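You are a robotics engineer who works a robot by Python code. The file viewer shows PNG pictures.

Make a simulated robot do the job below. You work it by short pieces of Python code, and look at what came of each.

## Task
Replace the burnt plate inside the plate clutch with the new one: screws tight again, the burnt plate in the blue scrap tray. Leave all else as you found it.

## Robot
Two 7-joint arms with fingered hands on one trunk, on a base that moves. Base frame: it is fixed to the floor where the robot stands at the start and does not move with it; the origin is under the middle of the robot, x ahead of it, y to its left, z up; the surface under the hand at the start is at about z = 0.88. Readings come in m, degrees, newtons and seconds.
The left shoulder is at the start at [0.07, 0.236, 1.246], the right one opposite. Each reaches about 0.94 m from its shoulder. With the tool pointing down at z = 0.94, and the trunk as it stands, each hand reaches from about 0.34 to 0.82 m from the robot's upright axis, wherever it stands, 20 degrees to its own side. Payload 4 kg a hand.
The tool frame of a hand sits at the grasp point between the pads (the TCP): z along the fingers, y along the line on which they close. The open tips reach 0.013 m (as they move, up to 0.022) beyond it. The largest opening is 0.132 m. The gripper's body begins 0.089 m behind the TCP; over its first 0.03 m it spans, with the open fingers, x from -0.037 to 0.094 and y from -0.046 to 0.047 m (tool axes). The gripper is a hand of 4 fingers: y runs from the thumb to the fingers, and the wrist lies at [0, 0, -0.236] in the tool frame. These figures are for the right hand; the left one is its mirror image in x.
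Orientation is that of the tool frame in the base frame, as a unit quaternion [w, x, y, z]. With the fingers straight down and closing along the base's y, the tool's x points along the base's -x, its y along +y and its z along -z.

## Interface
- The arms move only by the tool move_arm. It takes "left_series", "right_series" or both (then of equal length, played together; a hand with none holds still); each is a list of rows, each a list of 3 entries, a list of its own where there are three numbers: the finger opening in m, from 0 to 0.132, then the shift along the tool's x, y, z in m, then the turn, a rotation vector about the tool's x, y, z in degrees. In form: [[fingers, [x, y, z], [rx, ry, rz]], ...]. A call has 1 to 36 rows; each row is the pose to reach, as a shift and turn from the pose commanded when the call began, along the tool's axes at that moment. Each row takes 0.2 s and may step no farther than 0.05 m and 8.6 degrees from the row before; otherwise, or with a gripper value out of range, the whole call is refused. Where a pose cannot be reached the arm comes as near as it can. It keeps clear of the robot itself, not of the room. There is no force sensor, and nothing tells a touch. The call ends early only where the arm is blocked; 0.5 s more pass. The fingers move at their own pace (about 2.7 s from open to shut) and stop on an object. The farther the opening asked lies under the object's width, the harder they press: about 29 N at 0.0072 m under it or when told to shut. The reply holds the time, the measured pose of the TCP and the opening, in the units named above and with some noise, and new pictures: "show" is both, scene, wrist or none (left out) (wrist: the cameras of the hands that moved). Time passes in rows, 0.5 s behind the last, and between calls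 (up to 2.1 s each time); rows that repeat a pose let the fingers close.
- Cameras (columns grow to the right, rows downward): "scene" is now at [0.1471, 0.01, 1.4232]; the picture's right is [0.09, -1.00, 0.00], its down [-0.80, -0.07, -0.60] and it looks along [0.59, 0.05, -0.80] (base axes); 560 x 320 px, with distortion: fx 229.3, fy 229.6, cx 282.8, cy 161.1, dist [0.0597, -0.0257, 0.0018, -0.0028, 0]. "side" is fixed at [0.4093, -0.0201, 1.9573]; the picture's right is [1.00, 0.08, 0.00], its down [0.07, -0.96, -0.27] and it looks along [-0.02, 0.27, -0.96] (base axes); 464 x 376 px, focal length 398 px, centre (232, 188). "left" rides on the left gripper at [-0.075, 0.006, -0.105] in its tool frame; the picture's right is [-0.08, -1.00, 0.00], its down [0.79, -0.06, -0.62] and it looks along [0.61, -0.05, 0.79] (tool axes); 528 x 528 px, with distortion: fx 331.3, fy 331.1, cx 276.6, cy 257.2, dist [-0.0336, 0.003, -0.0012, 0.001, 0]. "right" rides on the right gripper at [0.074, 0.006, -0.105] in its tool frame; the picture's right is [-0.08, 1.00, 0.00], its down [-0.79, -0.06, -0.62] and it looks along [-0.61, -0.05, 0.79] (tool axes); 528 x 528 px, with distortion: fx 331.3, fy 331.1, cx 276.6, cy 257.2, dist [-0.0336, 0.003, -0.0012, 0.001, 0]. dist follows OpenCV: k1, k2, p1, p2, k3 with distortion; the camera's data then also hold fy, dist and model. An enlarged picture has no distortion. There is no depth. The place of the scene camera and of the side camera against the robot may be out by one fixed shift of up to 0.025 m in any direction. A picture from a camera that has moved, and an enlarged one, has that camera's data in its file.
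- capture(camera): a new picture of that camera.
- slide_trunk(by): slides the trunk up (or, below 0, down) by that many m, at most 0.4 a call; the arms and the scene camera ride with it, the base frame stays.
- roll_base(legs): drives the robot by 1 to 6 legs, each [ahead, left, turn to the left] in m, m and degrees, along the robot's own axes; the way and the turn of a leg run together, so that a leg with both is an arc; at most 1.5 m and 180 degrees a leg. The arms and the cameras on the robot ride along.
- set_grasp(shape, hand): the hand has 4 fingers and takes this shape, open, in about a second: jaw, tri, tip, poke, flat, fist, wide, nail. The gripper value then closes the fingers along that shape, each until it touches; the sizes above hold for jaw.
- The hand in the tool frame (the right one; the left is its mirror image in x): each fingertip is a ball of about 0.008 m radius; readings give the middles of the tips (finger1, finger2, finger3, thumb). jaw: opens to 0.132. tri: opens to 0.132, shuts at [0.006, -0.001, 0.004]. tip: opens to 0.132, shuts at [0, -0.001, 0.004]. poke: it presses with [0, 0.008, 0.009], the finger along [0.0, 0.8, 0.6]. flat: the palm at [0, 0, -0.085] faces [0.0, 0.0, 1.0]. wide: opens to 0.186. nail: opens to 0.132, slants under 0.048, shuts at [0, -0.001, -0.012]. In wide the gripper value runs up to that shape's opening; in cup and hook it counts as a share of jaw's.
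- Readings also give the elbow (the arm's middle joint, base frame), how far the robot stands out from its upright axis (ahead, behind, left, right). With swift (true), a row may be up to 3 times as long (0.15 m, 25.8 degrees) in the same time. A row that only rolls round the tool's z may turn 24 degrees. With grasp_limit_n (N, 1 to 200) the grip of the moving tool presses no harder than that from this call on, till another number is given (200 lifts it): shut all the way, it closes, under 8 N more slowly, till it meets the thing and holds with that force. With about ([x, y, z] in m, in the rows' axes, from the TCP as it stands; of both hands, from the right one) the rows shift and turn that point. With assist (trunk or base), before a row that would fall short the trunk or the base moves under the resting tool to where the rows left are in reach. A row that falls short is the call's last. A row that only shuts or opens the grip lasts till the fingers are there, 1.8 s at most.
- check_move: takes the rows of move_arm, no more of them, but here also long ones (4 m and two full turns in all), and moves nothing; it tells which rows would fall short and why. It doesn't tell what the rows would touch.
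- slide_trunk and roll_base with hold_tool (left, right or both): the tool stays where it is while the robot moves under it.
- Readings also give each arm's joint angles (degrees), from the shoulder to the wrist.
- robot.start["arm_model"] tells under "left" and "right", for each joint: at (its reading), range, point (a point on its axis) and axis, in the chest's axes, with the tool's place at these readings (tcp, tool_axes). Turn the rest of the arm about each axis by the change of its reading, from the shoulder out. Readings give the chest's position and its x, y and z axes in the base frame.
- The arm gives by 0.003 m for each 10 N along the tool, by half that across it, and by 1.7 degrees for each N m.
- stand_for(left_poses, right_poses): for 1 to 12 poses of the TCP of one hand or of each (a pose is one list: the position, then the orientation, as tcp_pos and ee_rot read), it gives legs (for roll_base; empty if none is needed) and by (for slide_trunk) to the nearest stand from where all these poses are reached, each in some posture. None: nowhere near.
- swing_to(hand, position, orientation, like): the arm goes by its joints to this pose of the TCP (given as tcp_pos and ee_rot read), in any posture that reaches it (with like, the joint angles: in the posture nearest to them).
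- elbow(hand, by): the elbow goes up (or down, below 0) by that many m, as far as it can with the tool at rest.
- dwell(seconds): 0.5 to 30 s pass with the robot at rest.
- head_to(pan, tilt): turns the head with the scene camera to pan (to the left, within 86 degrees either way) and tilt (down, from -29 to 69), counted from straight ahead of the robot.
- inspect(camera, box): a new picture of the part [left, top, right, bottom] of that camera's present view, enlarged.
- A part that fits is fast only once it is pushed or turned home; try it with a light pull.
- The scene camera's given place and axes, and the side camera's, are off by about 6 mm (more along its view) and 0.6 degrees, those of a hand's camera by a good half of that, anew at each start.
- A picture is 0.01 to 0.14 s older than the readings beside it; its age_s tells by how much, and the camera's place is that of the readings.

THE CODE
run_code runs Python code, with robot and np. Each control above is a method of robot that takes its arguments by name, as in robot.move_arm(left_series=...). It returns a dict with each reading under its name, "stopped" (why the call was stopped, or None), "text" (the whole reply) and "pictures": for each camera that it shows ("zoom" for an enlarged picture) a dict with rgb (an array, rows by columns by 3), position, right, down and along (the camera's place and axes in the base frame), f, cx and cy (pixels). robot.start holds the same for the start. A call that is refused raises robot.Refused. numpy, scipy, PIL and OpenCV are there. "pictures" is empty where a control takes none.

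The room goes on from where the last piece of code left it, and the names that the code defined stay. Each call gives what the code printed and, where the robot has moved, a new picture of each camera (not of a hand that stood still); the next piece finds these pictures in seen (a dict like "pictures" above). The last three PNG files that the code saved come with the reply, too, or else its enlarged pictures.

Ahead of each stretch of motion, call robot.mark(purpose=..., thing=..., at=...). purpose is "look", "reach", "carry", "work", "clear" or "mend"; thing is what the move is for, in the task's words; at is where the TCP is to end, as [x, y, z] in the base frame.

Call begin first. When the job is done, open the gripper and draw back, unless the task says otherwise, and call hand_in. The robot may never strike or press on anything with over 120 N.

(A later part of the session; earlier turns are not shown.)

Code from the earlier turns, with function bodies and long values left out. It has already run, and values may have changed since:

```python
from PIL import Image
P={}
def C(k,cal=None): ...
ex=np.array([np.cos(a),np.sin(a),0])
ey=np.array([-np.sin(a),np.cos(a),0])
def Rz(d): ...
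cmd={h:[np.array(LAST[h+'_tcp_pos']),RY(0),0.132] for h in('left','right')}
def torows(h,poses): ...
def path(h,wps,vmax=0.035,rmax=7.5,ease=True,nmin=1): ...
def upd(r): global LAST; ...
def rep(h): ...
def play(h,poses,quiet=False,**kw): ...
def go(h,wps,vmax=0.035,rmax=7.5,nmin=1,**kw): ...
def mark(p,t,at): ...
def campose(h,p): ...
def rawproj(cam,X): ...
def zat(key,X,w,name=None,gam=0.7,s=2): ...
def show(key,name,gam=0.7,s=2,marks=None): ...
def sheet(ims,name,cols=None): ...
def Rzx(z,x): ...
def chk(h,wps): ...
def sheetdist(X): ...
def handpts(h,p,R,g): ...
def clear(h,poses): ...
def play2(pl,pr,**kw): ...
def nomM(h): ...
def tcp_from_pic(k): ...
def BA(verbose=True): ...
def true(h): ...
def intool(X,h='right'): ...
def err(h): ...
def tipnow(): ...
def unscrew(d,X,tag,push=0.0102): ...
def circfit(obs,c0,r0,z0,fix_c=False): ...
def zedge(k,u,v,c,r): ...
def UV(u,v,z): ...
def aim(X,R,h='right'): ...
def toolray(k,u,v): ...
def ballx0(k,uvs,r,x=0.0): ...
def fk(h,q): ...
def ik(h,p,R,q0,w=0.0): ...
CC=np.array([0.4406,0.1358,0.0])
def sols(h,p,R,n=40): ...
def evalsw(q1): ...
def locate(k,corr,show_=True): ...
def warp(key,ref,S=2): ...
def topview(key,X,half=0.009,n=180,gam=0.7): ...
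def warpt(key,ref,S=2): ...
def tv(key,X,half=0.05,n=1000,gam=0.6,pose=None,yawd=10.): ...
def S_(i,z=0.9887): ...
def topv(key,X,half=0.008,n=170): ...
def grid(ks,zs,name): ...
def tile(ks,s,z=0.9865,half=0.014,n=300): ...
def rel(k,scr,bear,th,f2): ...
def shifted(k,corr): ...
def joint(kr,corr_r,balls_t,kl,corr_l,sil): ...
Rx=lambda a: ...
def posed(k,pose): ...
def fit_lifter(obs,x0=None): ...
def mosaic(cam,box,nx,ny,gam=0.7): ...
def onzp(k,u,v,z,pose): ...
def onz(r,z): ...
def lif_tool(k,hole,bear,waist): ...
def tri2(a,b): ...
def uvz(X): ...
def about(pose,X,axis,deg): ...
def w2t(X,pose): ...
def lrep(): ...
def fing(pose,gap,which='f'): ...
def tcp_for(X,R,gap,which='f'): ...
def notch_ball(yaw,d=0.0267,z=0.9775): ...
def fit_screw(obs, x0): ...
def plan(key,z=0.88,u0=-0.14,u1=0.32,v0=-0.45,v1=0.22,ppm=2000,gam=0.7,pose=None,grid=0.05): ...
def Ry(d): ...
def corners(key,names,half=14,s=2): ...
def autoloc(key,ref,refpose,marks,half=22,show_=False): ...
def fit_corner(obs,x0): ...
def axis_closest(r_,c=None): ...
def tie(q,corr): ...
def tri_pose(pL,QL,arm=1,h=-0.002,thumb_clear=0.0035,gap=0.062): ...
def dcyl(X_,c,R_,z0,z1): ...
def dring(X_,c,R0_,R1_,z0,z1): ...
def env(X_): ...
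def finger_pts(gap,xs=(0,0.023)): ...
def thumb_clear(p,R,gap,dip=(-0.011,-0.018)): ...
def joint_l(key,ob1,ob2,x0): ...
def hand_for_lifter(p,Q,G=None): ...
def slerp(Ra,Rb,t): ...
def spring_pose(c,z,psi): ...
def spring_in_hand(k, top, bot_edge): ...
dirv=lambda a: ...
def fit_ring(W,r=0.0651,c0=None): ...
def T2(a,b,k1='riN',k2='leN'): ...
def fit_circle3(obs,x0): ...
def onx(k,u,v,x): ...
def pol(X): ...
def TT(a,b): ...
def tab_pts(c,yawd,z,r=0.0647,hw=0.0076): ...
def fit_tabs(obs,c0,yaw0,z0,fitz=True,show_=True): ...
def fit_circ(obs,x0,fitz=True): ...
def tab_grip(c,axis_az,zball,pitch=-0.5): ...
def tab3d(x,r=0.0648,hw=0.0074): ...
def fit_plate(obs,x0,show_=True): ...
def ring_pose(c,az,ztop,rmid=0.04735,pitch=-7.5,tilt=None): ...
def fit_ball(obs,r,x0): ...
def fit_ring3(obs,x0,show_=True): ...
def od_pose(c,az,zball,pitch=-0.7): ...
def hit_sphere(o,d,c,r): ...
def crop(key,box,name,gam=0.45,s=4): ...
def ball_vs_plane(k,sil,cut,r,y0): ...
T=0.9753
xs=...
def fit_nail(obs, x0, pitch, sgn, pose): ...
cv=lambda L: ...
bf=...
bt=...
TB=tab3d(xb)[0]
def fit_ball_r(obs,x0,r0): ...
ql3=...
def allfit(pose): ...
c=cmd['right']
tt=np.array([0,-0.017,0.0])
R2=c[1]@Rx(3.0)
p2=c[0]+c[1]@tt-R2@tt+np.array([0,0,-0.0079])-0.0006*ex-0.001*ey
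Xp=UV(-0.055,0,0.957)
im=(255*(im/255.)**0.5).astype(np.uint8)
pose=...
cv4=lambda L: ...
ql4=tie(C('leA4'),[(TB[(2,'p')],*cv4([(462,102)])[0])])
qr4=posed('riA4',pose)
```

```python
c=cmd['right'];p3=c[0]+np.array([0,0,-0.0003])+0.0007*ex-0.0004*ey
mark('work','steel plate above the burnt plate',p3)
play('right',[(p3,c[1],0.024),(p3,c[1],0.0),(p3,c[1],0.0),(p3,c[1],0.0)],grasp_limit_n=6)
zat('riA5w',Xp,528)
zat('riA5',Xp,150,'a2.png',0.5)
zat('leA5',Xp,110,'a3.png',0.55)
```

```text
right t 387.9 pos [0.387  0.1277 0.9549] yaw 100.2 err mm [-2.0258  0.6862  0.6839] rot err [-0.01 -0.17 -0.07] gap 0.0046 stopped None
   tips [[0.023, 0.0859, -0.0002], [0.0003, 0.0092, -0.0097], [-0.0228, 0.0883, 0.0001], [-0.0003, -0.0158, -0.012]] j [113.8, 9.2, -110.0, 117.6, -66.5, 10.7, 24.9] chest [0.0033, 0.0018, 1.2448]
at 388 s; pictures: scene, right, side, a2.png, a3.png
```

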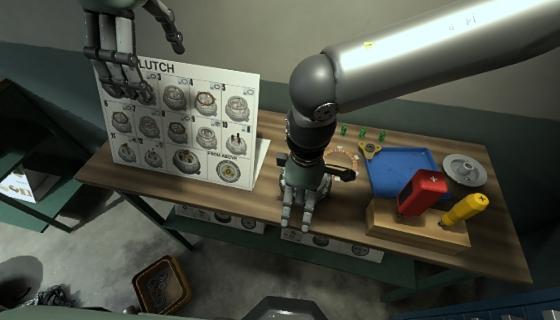

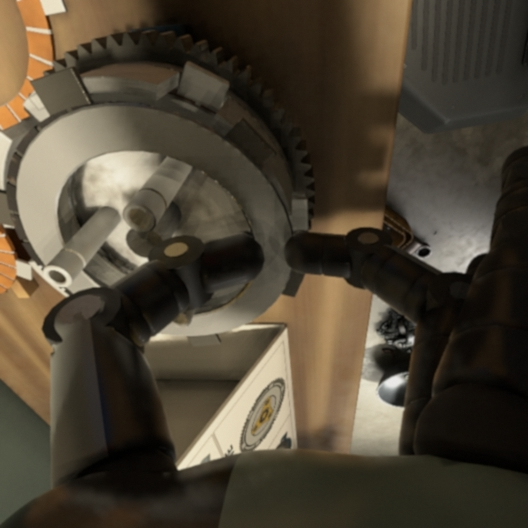

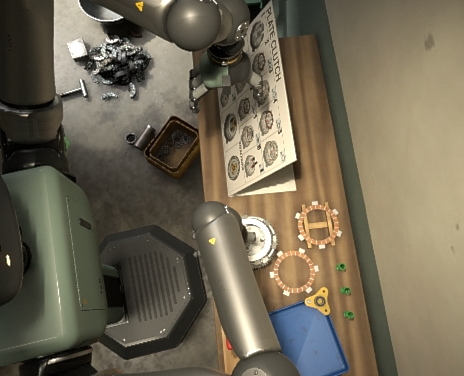

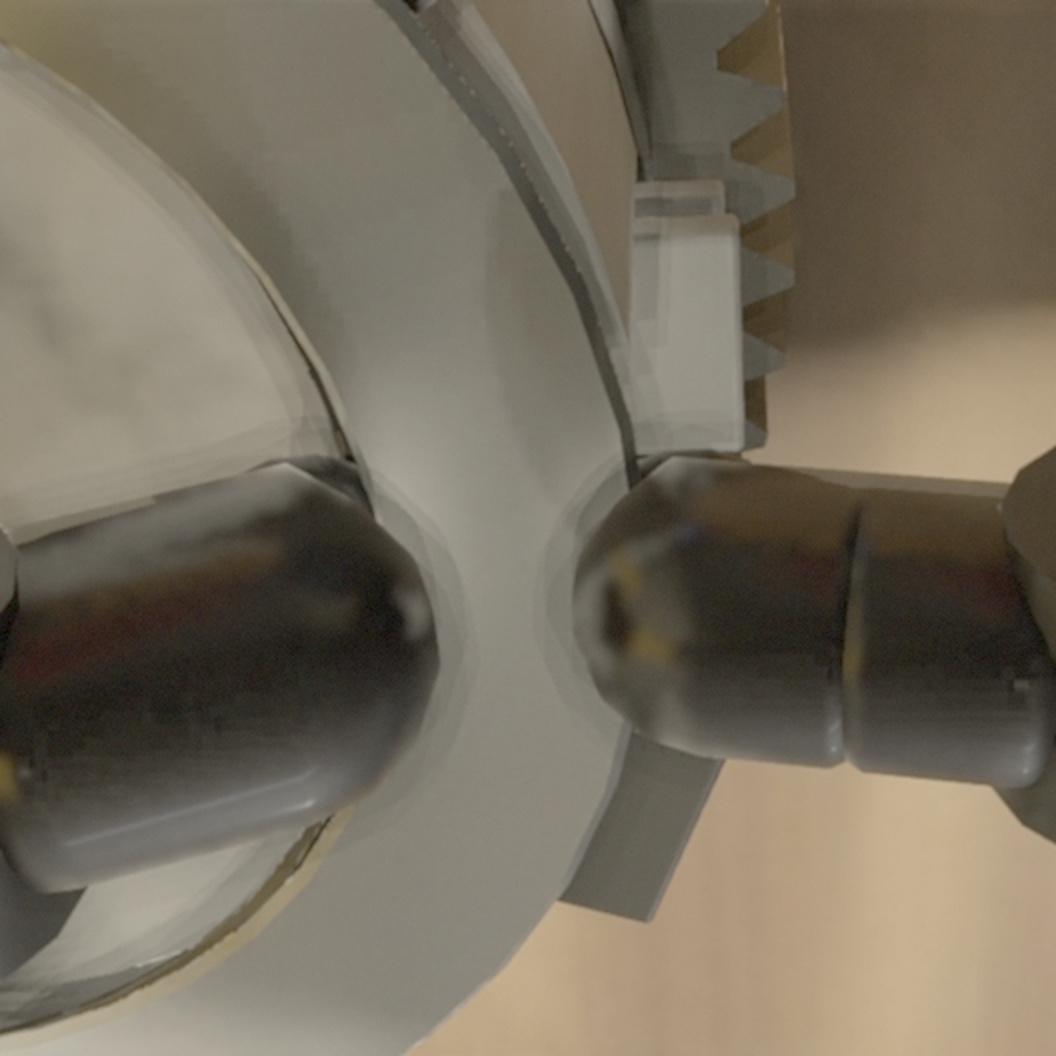

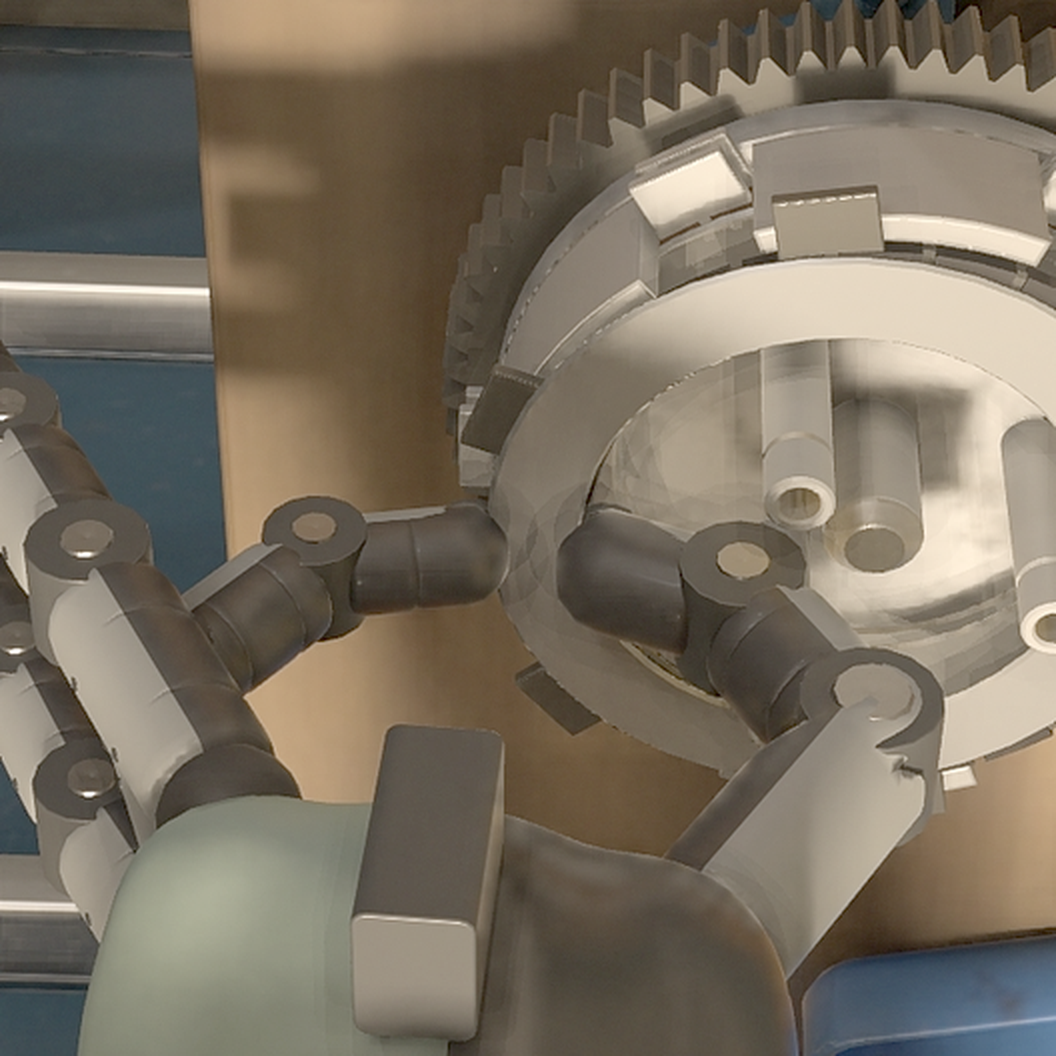

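```python
show('riA5w','a1.png',0.7)
zat('leA5c',np.array([CC[0],CC[1],0.957]),110,'a3.png',0.6)
zat('scA5',np.array([CC[0],CC[1],0.957]),90,'a2.png',0.7)
```

```text
at 388 s; pictures: a1.png, a3.png, a2.png
```

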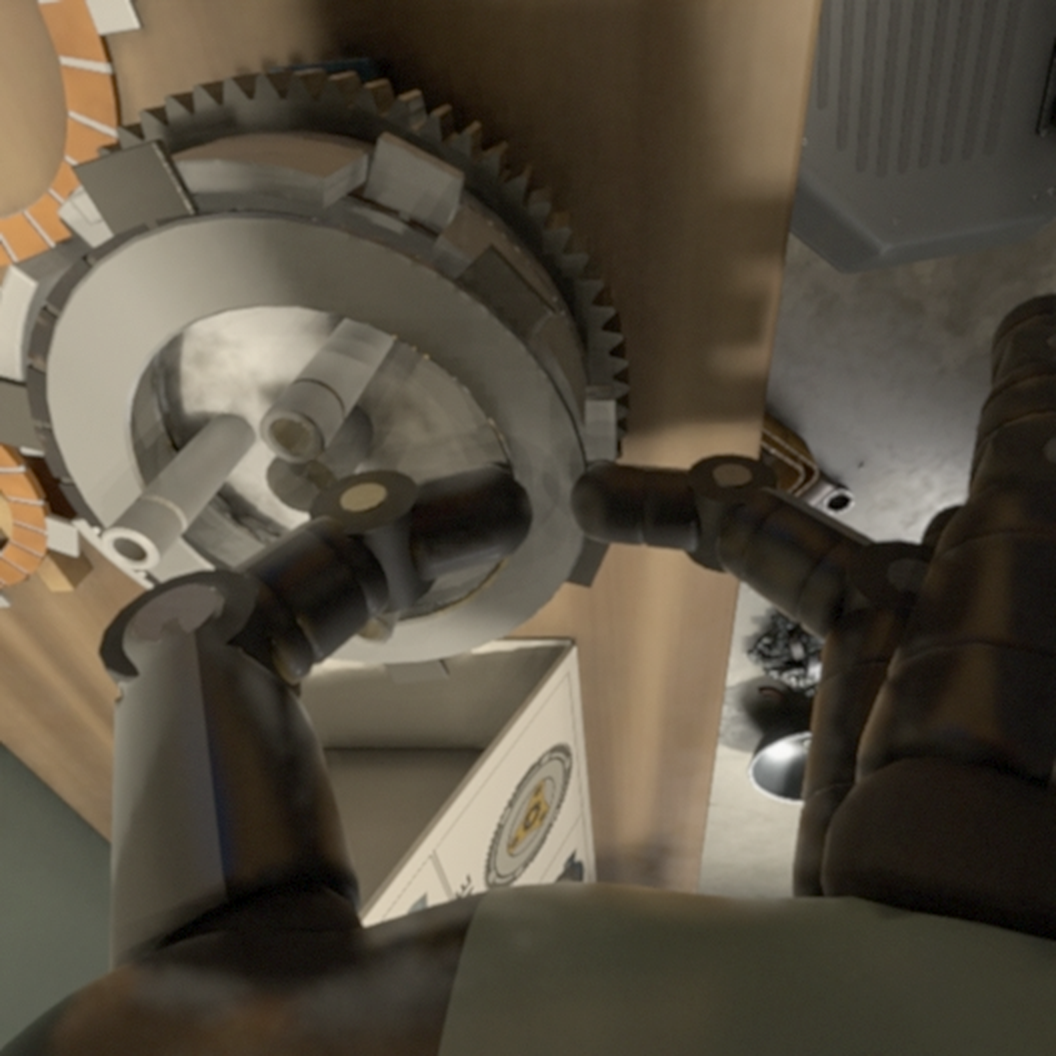

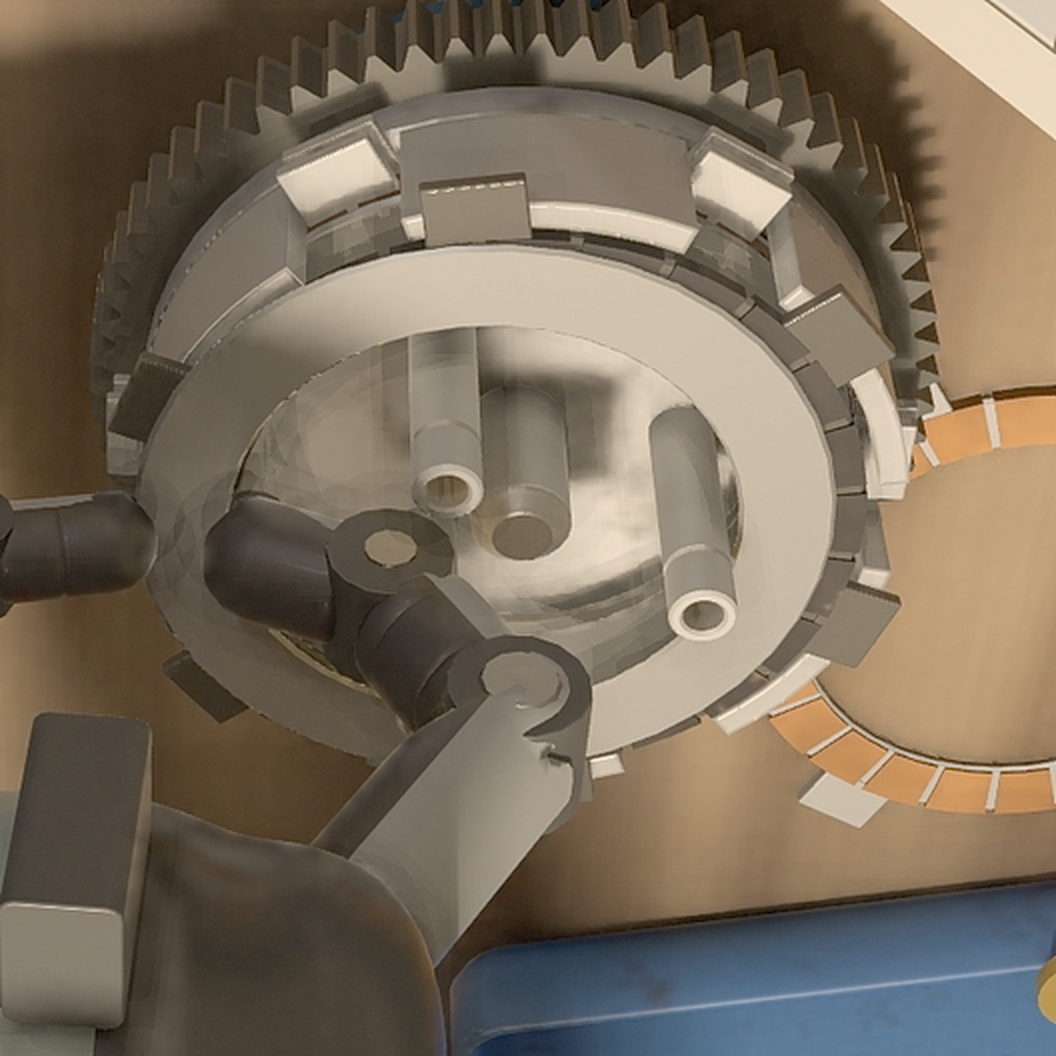

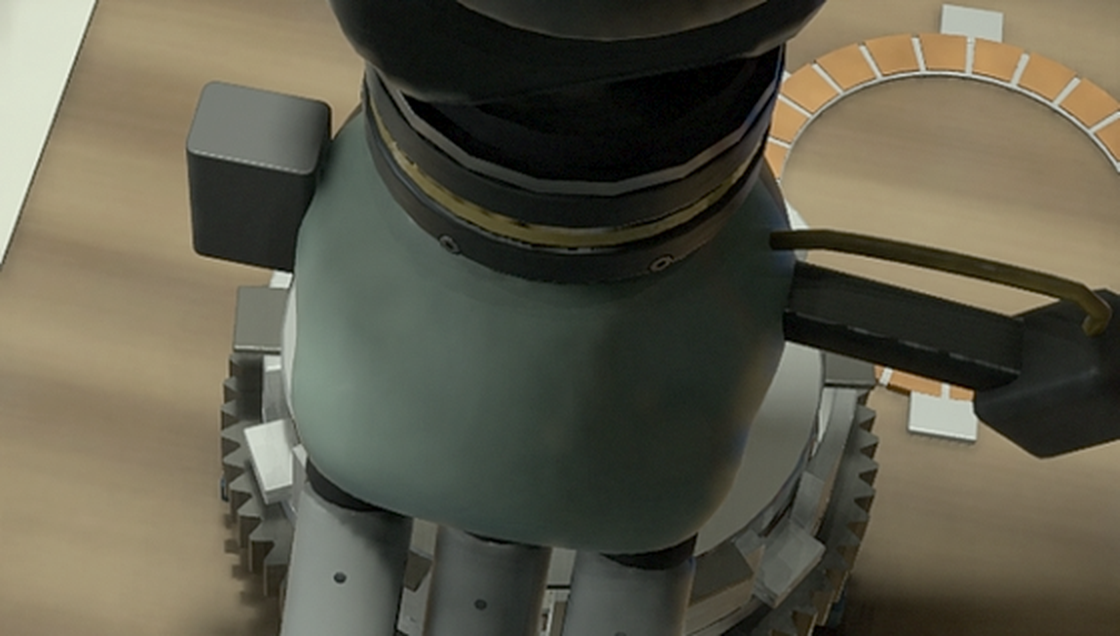

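```python
c=cmd['right'];NG=[c[0].copy(),c[1].copy()]
mark('carry','steel plate above the burnt plate',c[0]+[0,0,0.05])
play('right',[(c[0]+[0,0,dz],c[1],0.0) for dz in (0.001,0.003,0.005,0.006)])
zat('riA6w',Xp,528,'a1.png',0.7)
zat('riA6',Xp+[0,0,0.006],150,'a2.png',0.5)
zat('leA6c',np.array([CC[0],CC[1],0.957]),110,'a3.png',0.6)
```

```text
right t 388.9 pos [0.3876 0.1263 0.9601] yaw 100.1 err mm [-1.4258 -0.7138 -0.1161] rot err [-0.02 -0.01 -0.16] gap 0.0046 stopped None
   tips [[0.0235, 0.0767, 0.0043], [0.0003, 0.0092, -0.0097], [-0.0229, 0.0865, -0.0002], [-0.0003, -0.0158, -0.012]] j [114.3, 9.5, -109.6, 117.8, -66.8, 11.4, 24.8] chest [0.0034, 0.0018, 1.2448]
at 389 s; pictures: scene, right, side, a1.png, a2.png, a3.png
```

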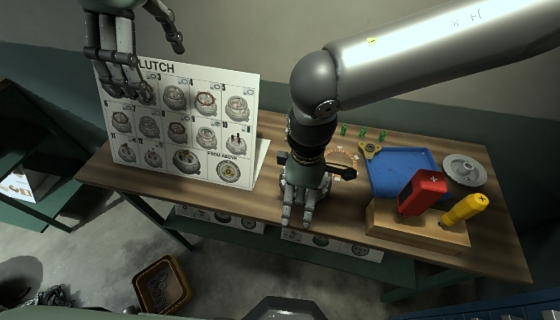

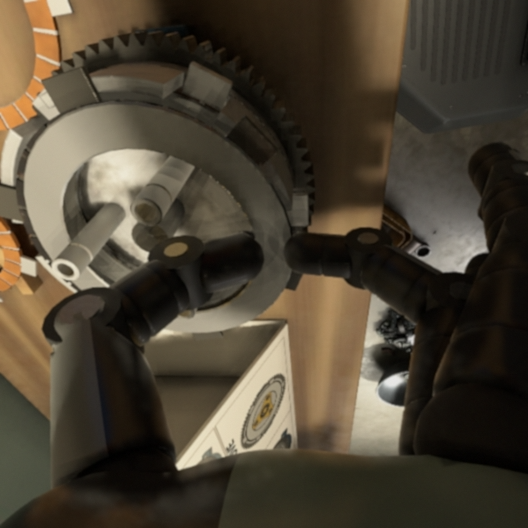

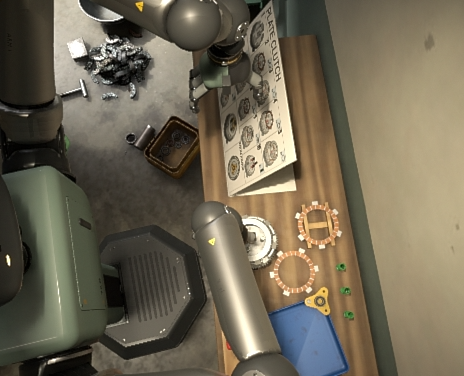

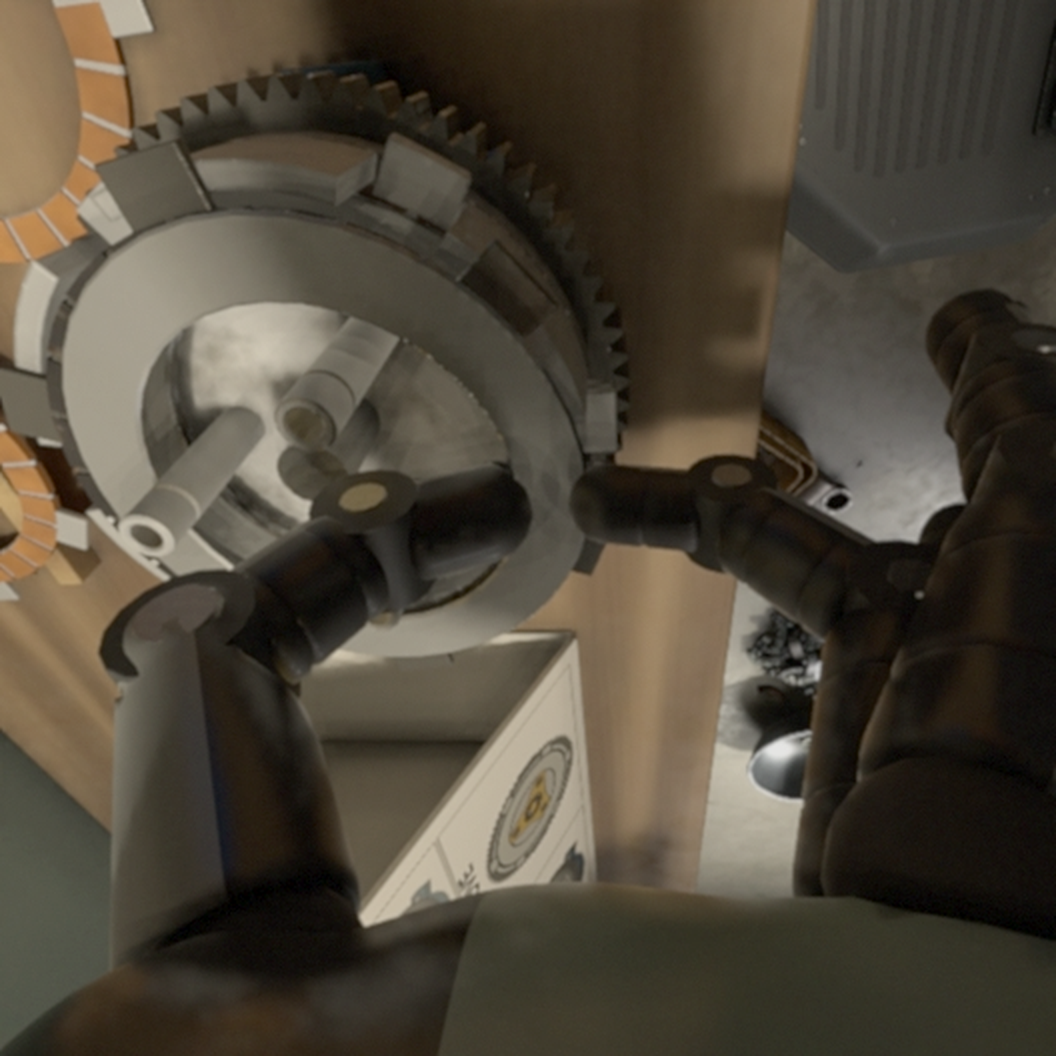

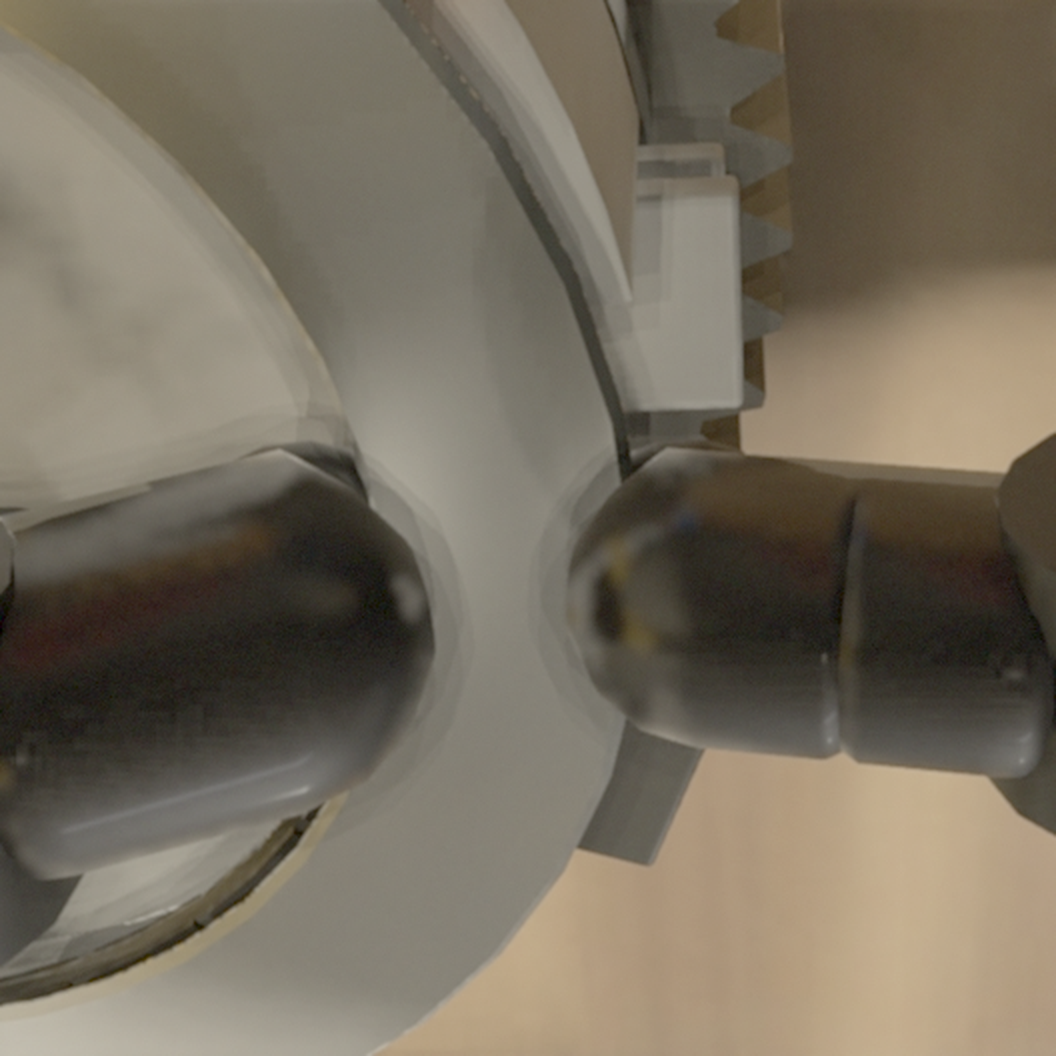

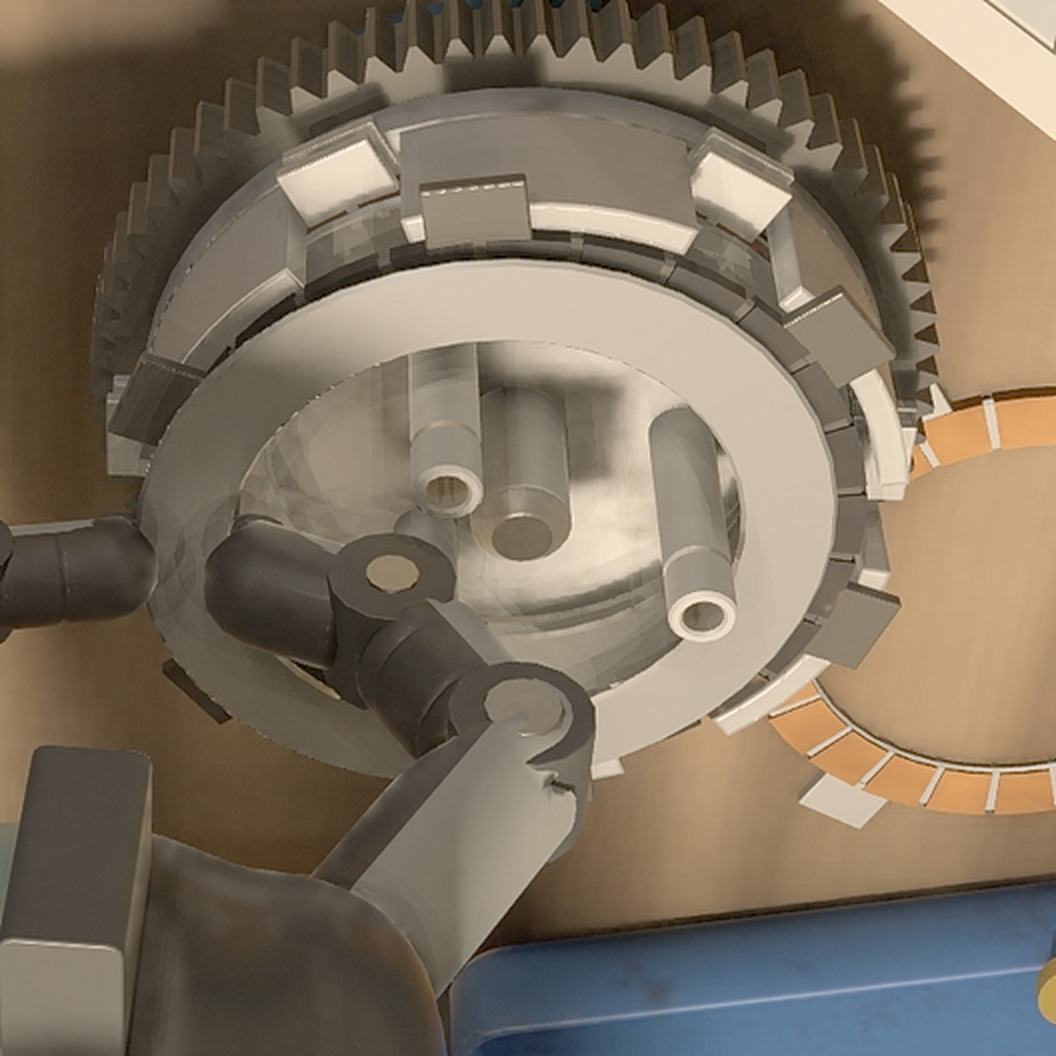

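```python
c=cmd['right'];p0=c[0].copy();R0=c[1].copy()
play('right',[(p0+[0,0,dz],R0@Rx(a),0.0) for dz,a in ((0.0005,1),(0.0015,2.5),(0.003,4),(0.004,5))])
zat('riA7w',Xp,528,'a1.png',0.7)
zat('riA7',Xp+[0,0,0.010],150,'a2.png',0.5)
zat('leA7c',np.array([CC[0],CC[1],0.957]),110,'a3.png',0.6)
```

```text
right t 390.2 pos [0.3866 0.1275 0.9649] yaw 100.2 err mm [-2.4258  0.4862  0.6839] rot err [-0.06  0.01 -0.14] gap 0.0051 stopped None
   tips [[0.0235, 0.0767, 0.0043], [-0.0002, 0.0083, -0.0128], [-0.0229, 0.0865, -0.0002], [0.0001, -0.0151, -0.0111]] j [115.7, 8.1, -109.1, 120.8, -68.0, 7.2, 29.0] chest [0.0033, 0.0017, 1.2448]
at 390 s; pictures: scene, right, side, a1.png, a2.png, a3.png
```

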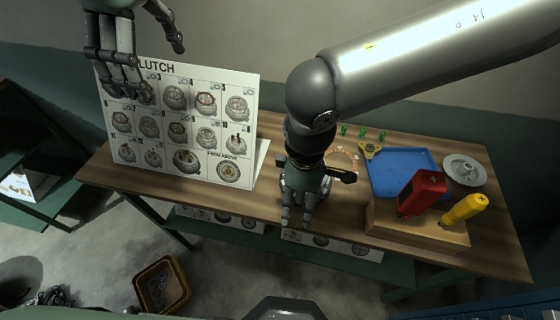

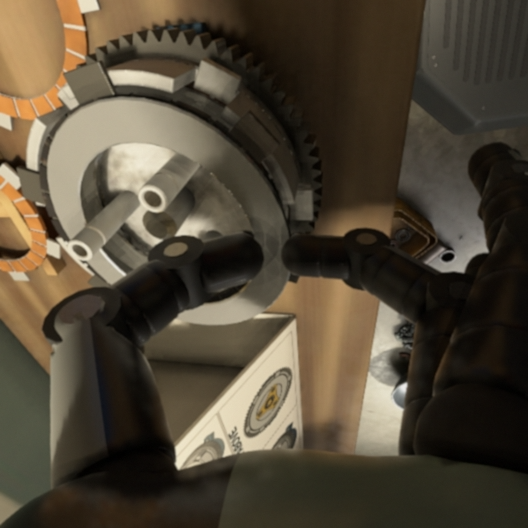

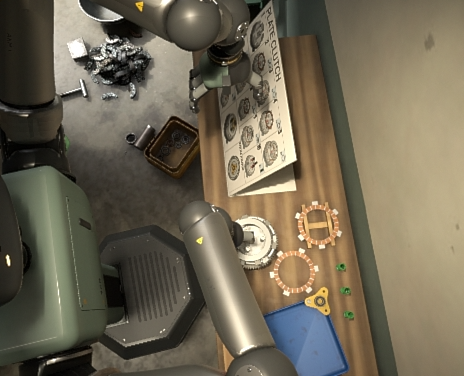

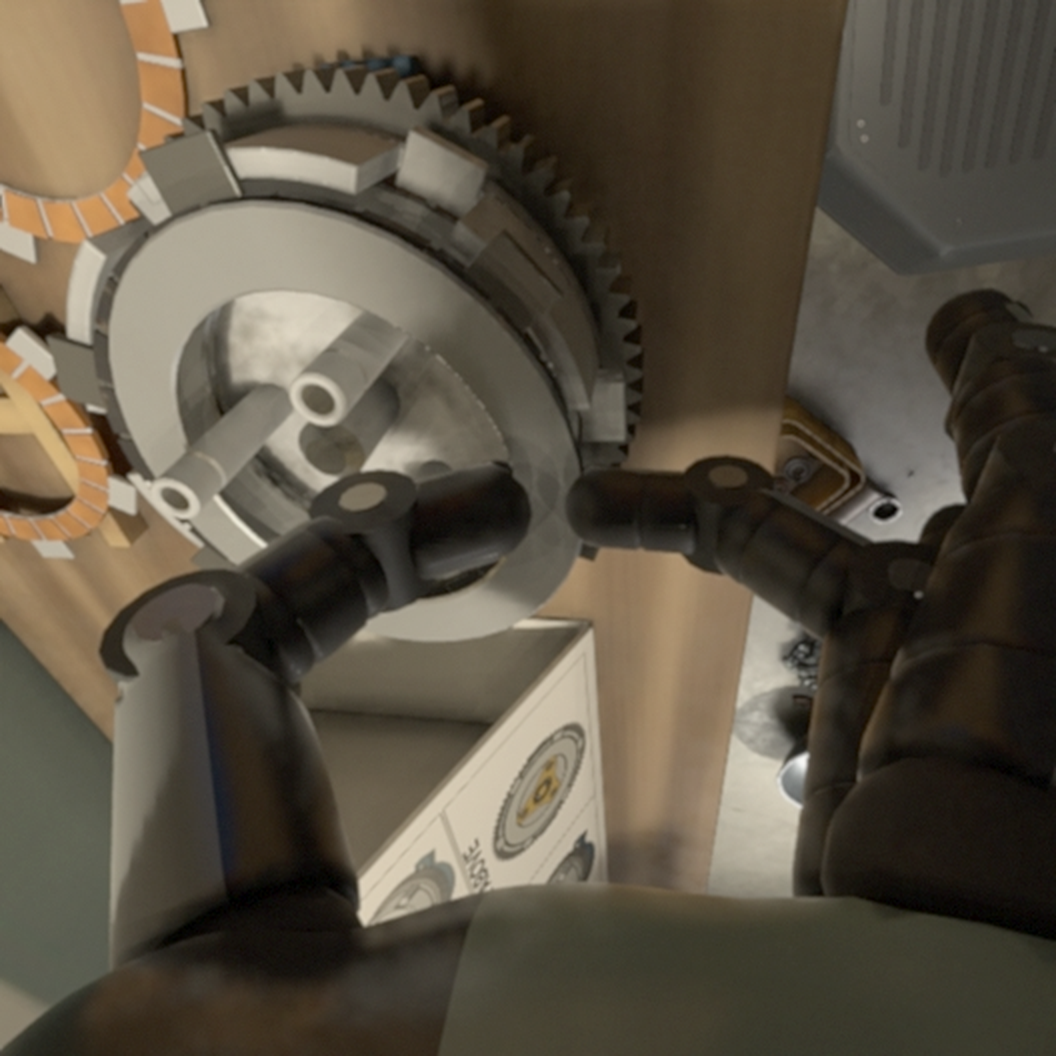

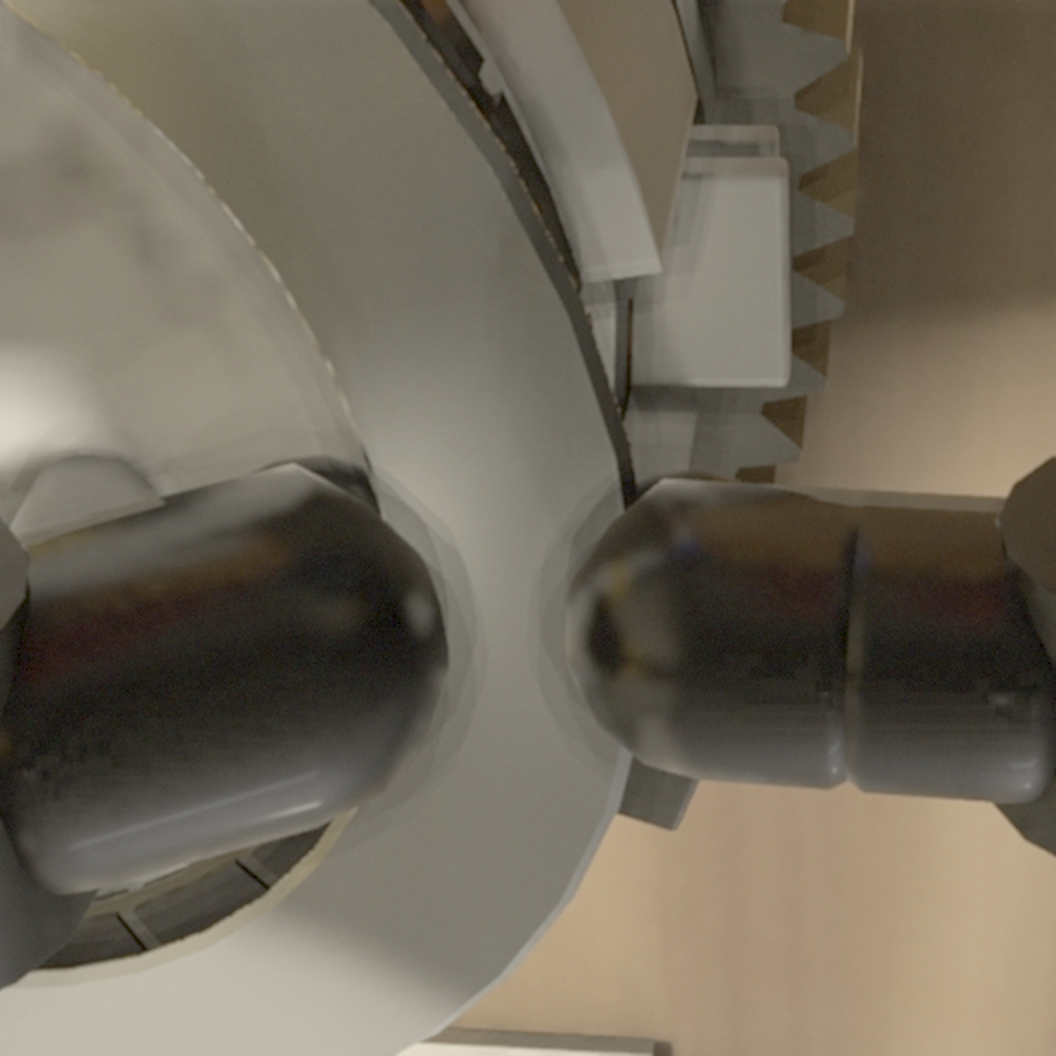

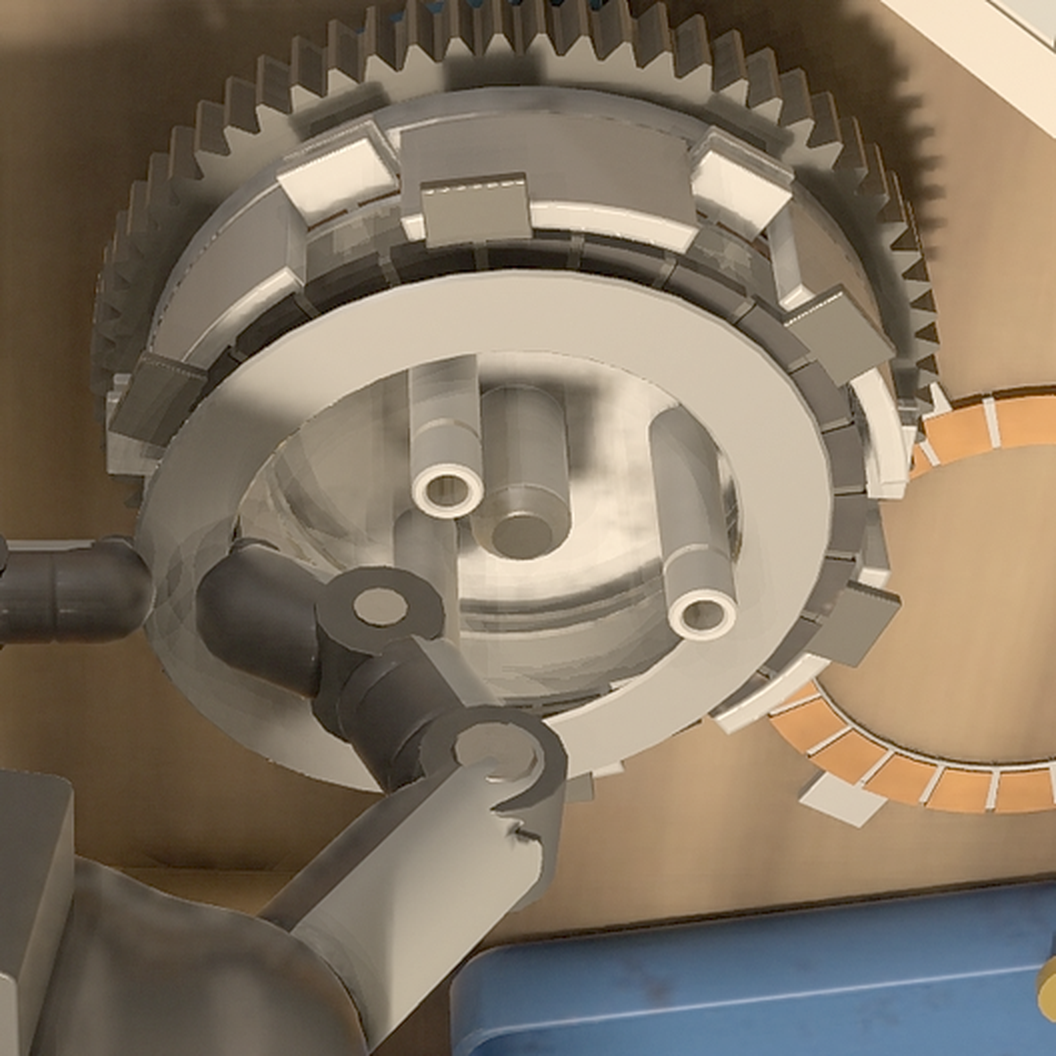

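```python
c=cmd['right'];p0=c[0].copy();R0=c[1].copy()
play('right',[(p0+[0,0,dz]+du*ex,R0,0.0) for dz,du in ((0.001,0.001),(0.004,0.003),(0.007,0.005),(0.008,0.006))])
zat('riA8w',Xp,528,'a1.png',0.7)
zat('riA8',Xp+[0,0,0.018]+0.006*ex,150,'a2.png',0.5)
zat('leA8c',np.array([CC[0],CC[1],0.957]),110,'a3.png',0.6)
```

```text
right t 391.5 pos [0.3938 0.1273 0.9728] yaw 100.2 err mm [-1.1347 -0.7557  0.5839] rot err [-0.06  0.01 -0.14] gap 0.0015 stopped None
   tips [[0.0235, 0.0767, 0.0043], [-0.001, 0.0054, -0.0127], [-0.0229, 0.0865, -0.0002], [0.0003, -0.0101, -0.0142]] j [116.4, 8.8, -108.7, 120.0, -68.4, 8.5, 27.6] chest [0.0033, 0.0018, 1.2448]
at 391 s; pictures: scene, right, side, a1.png, a2.png, a3.png
```

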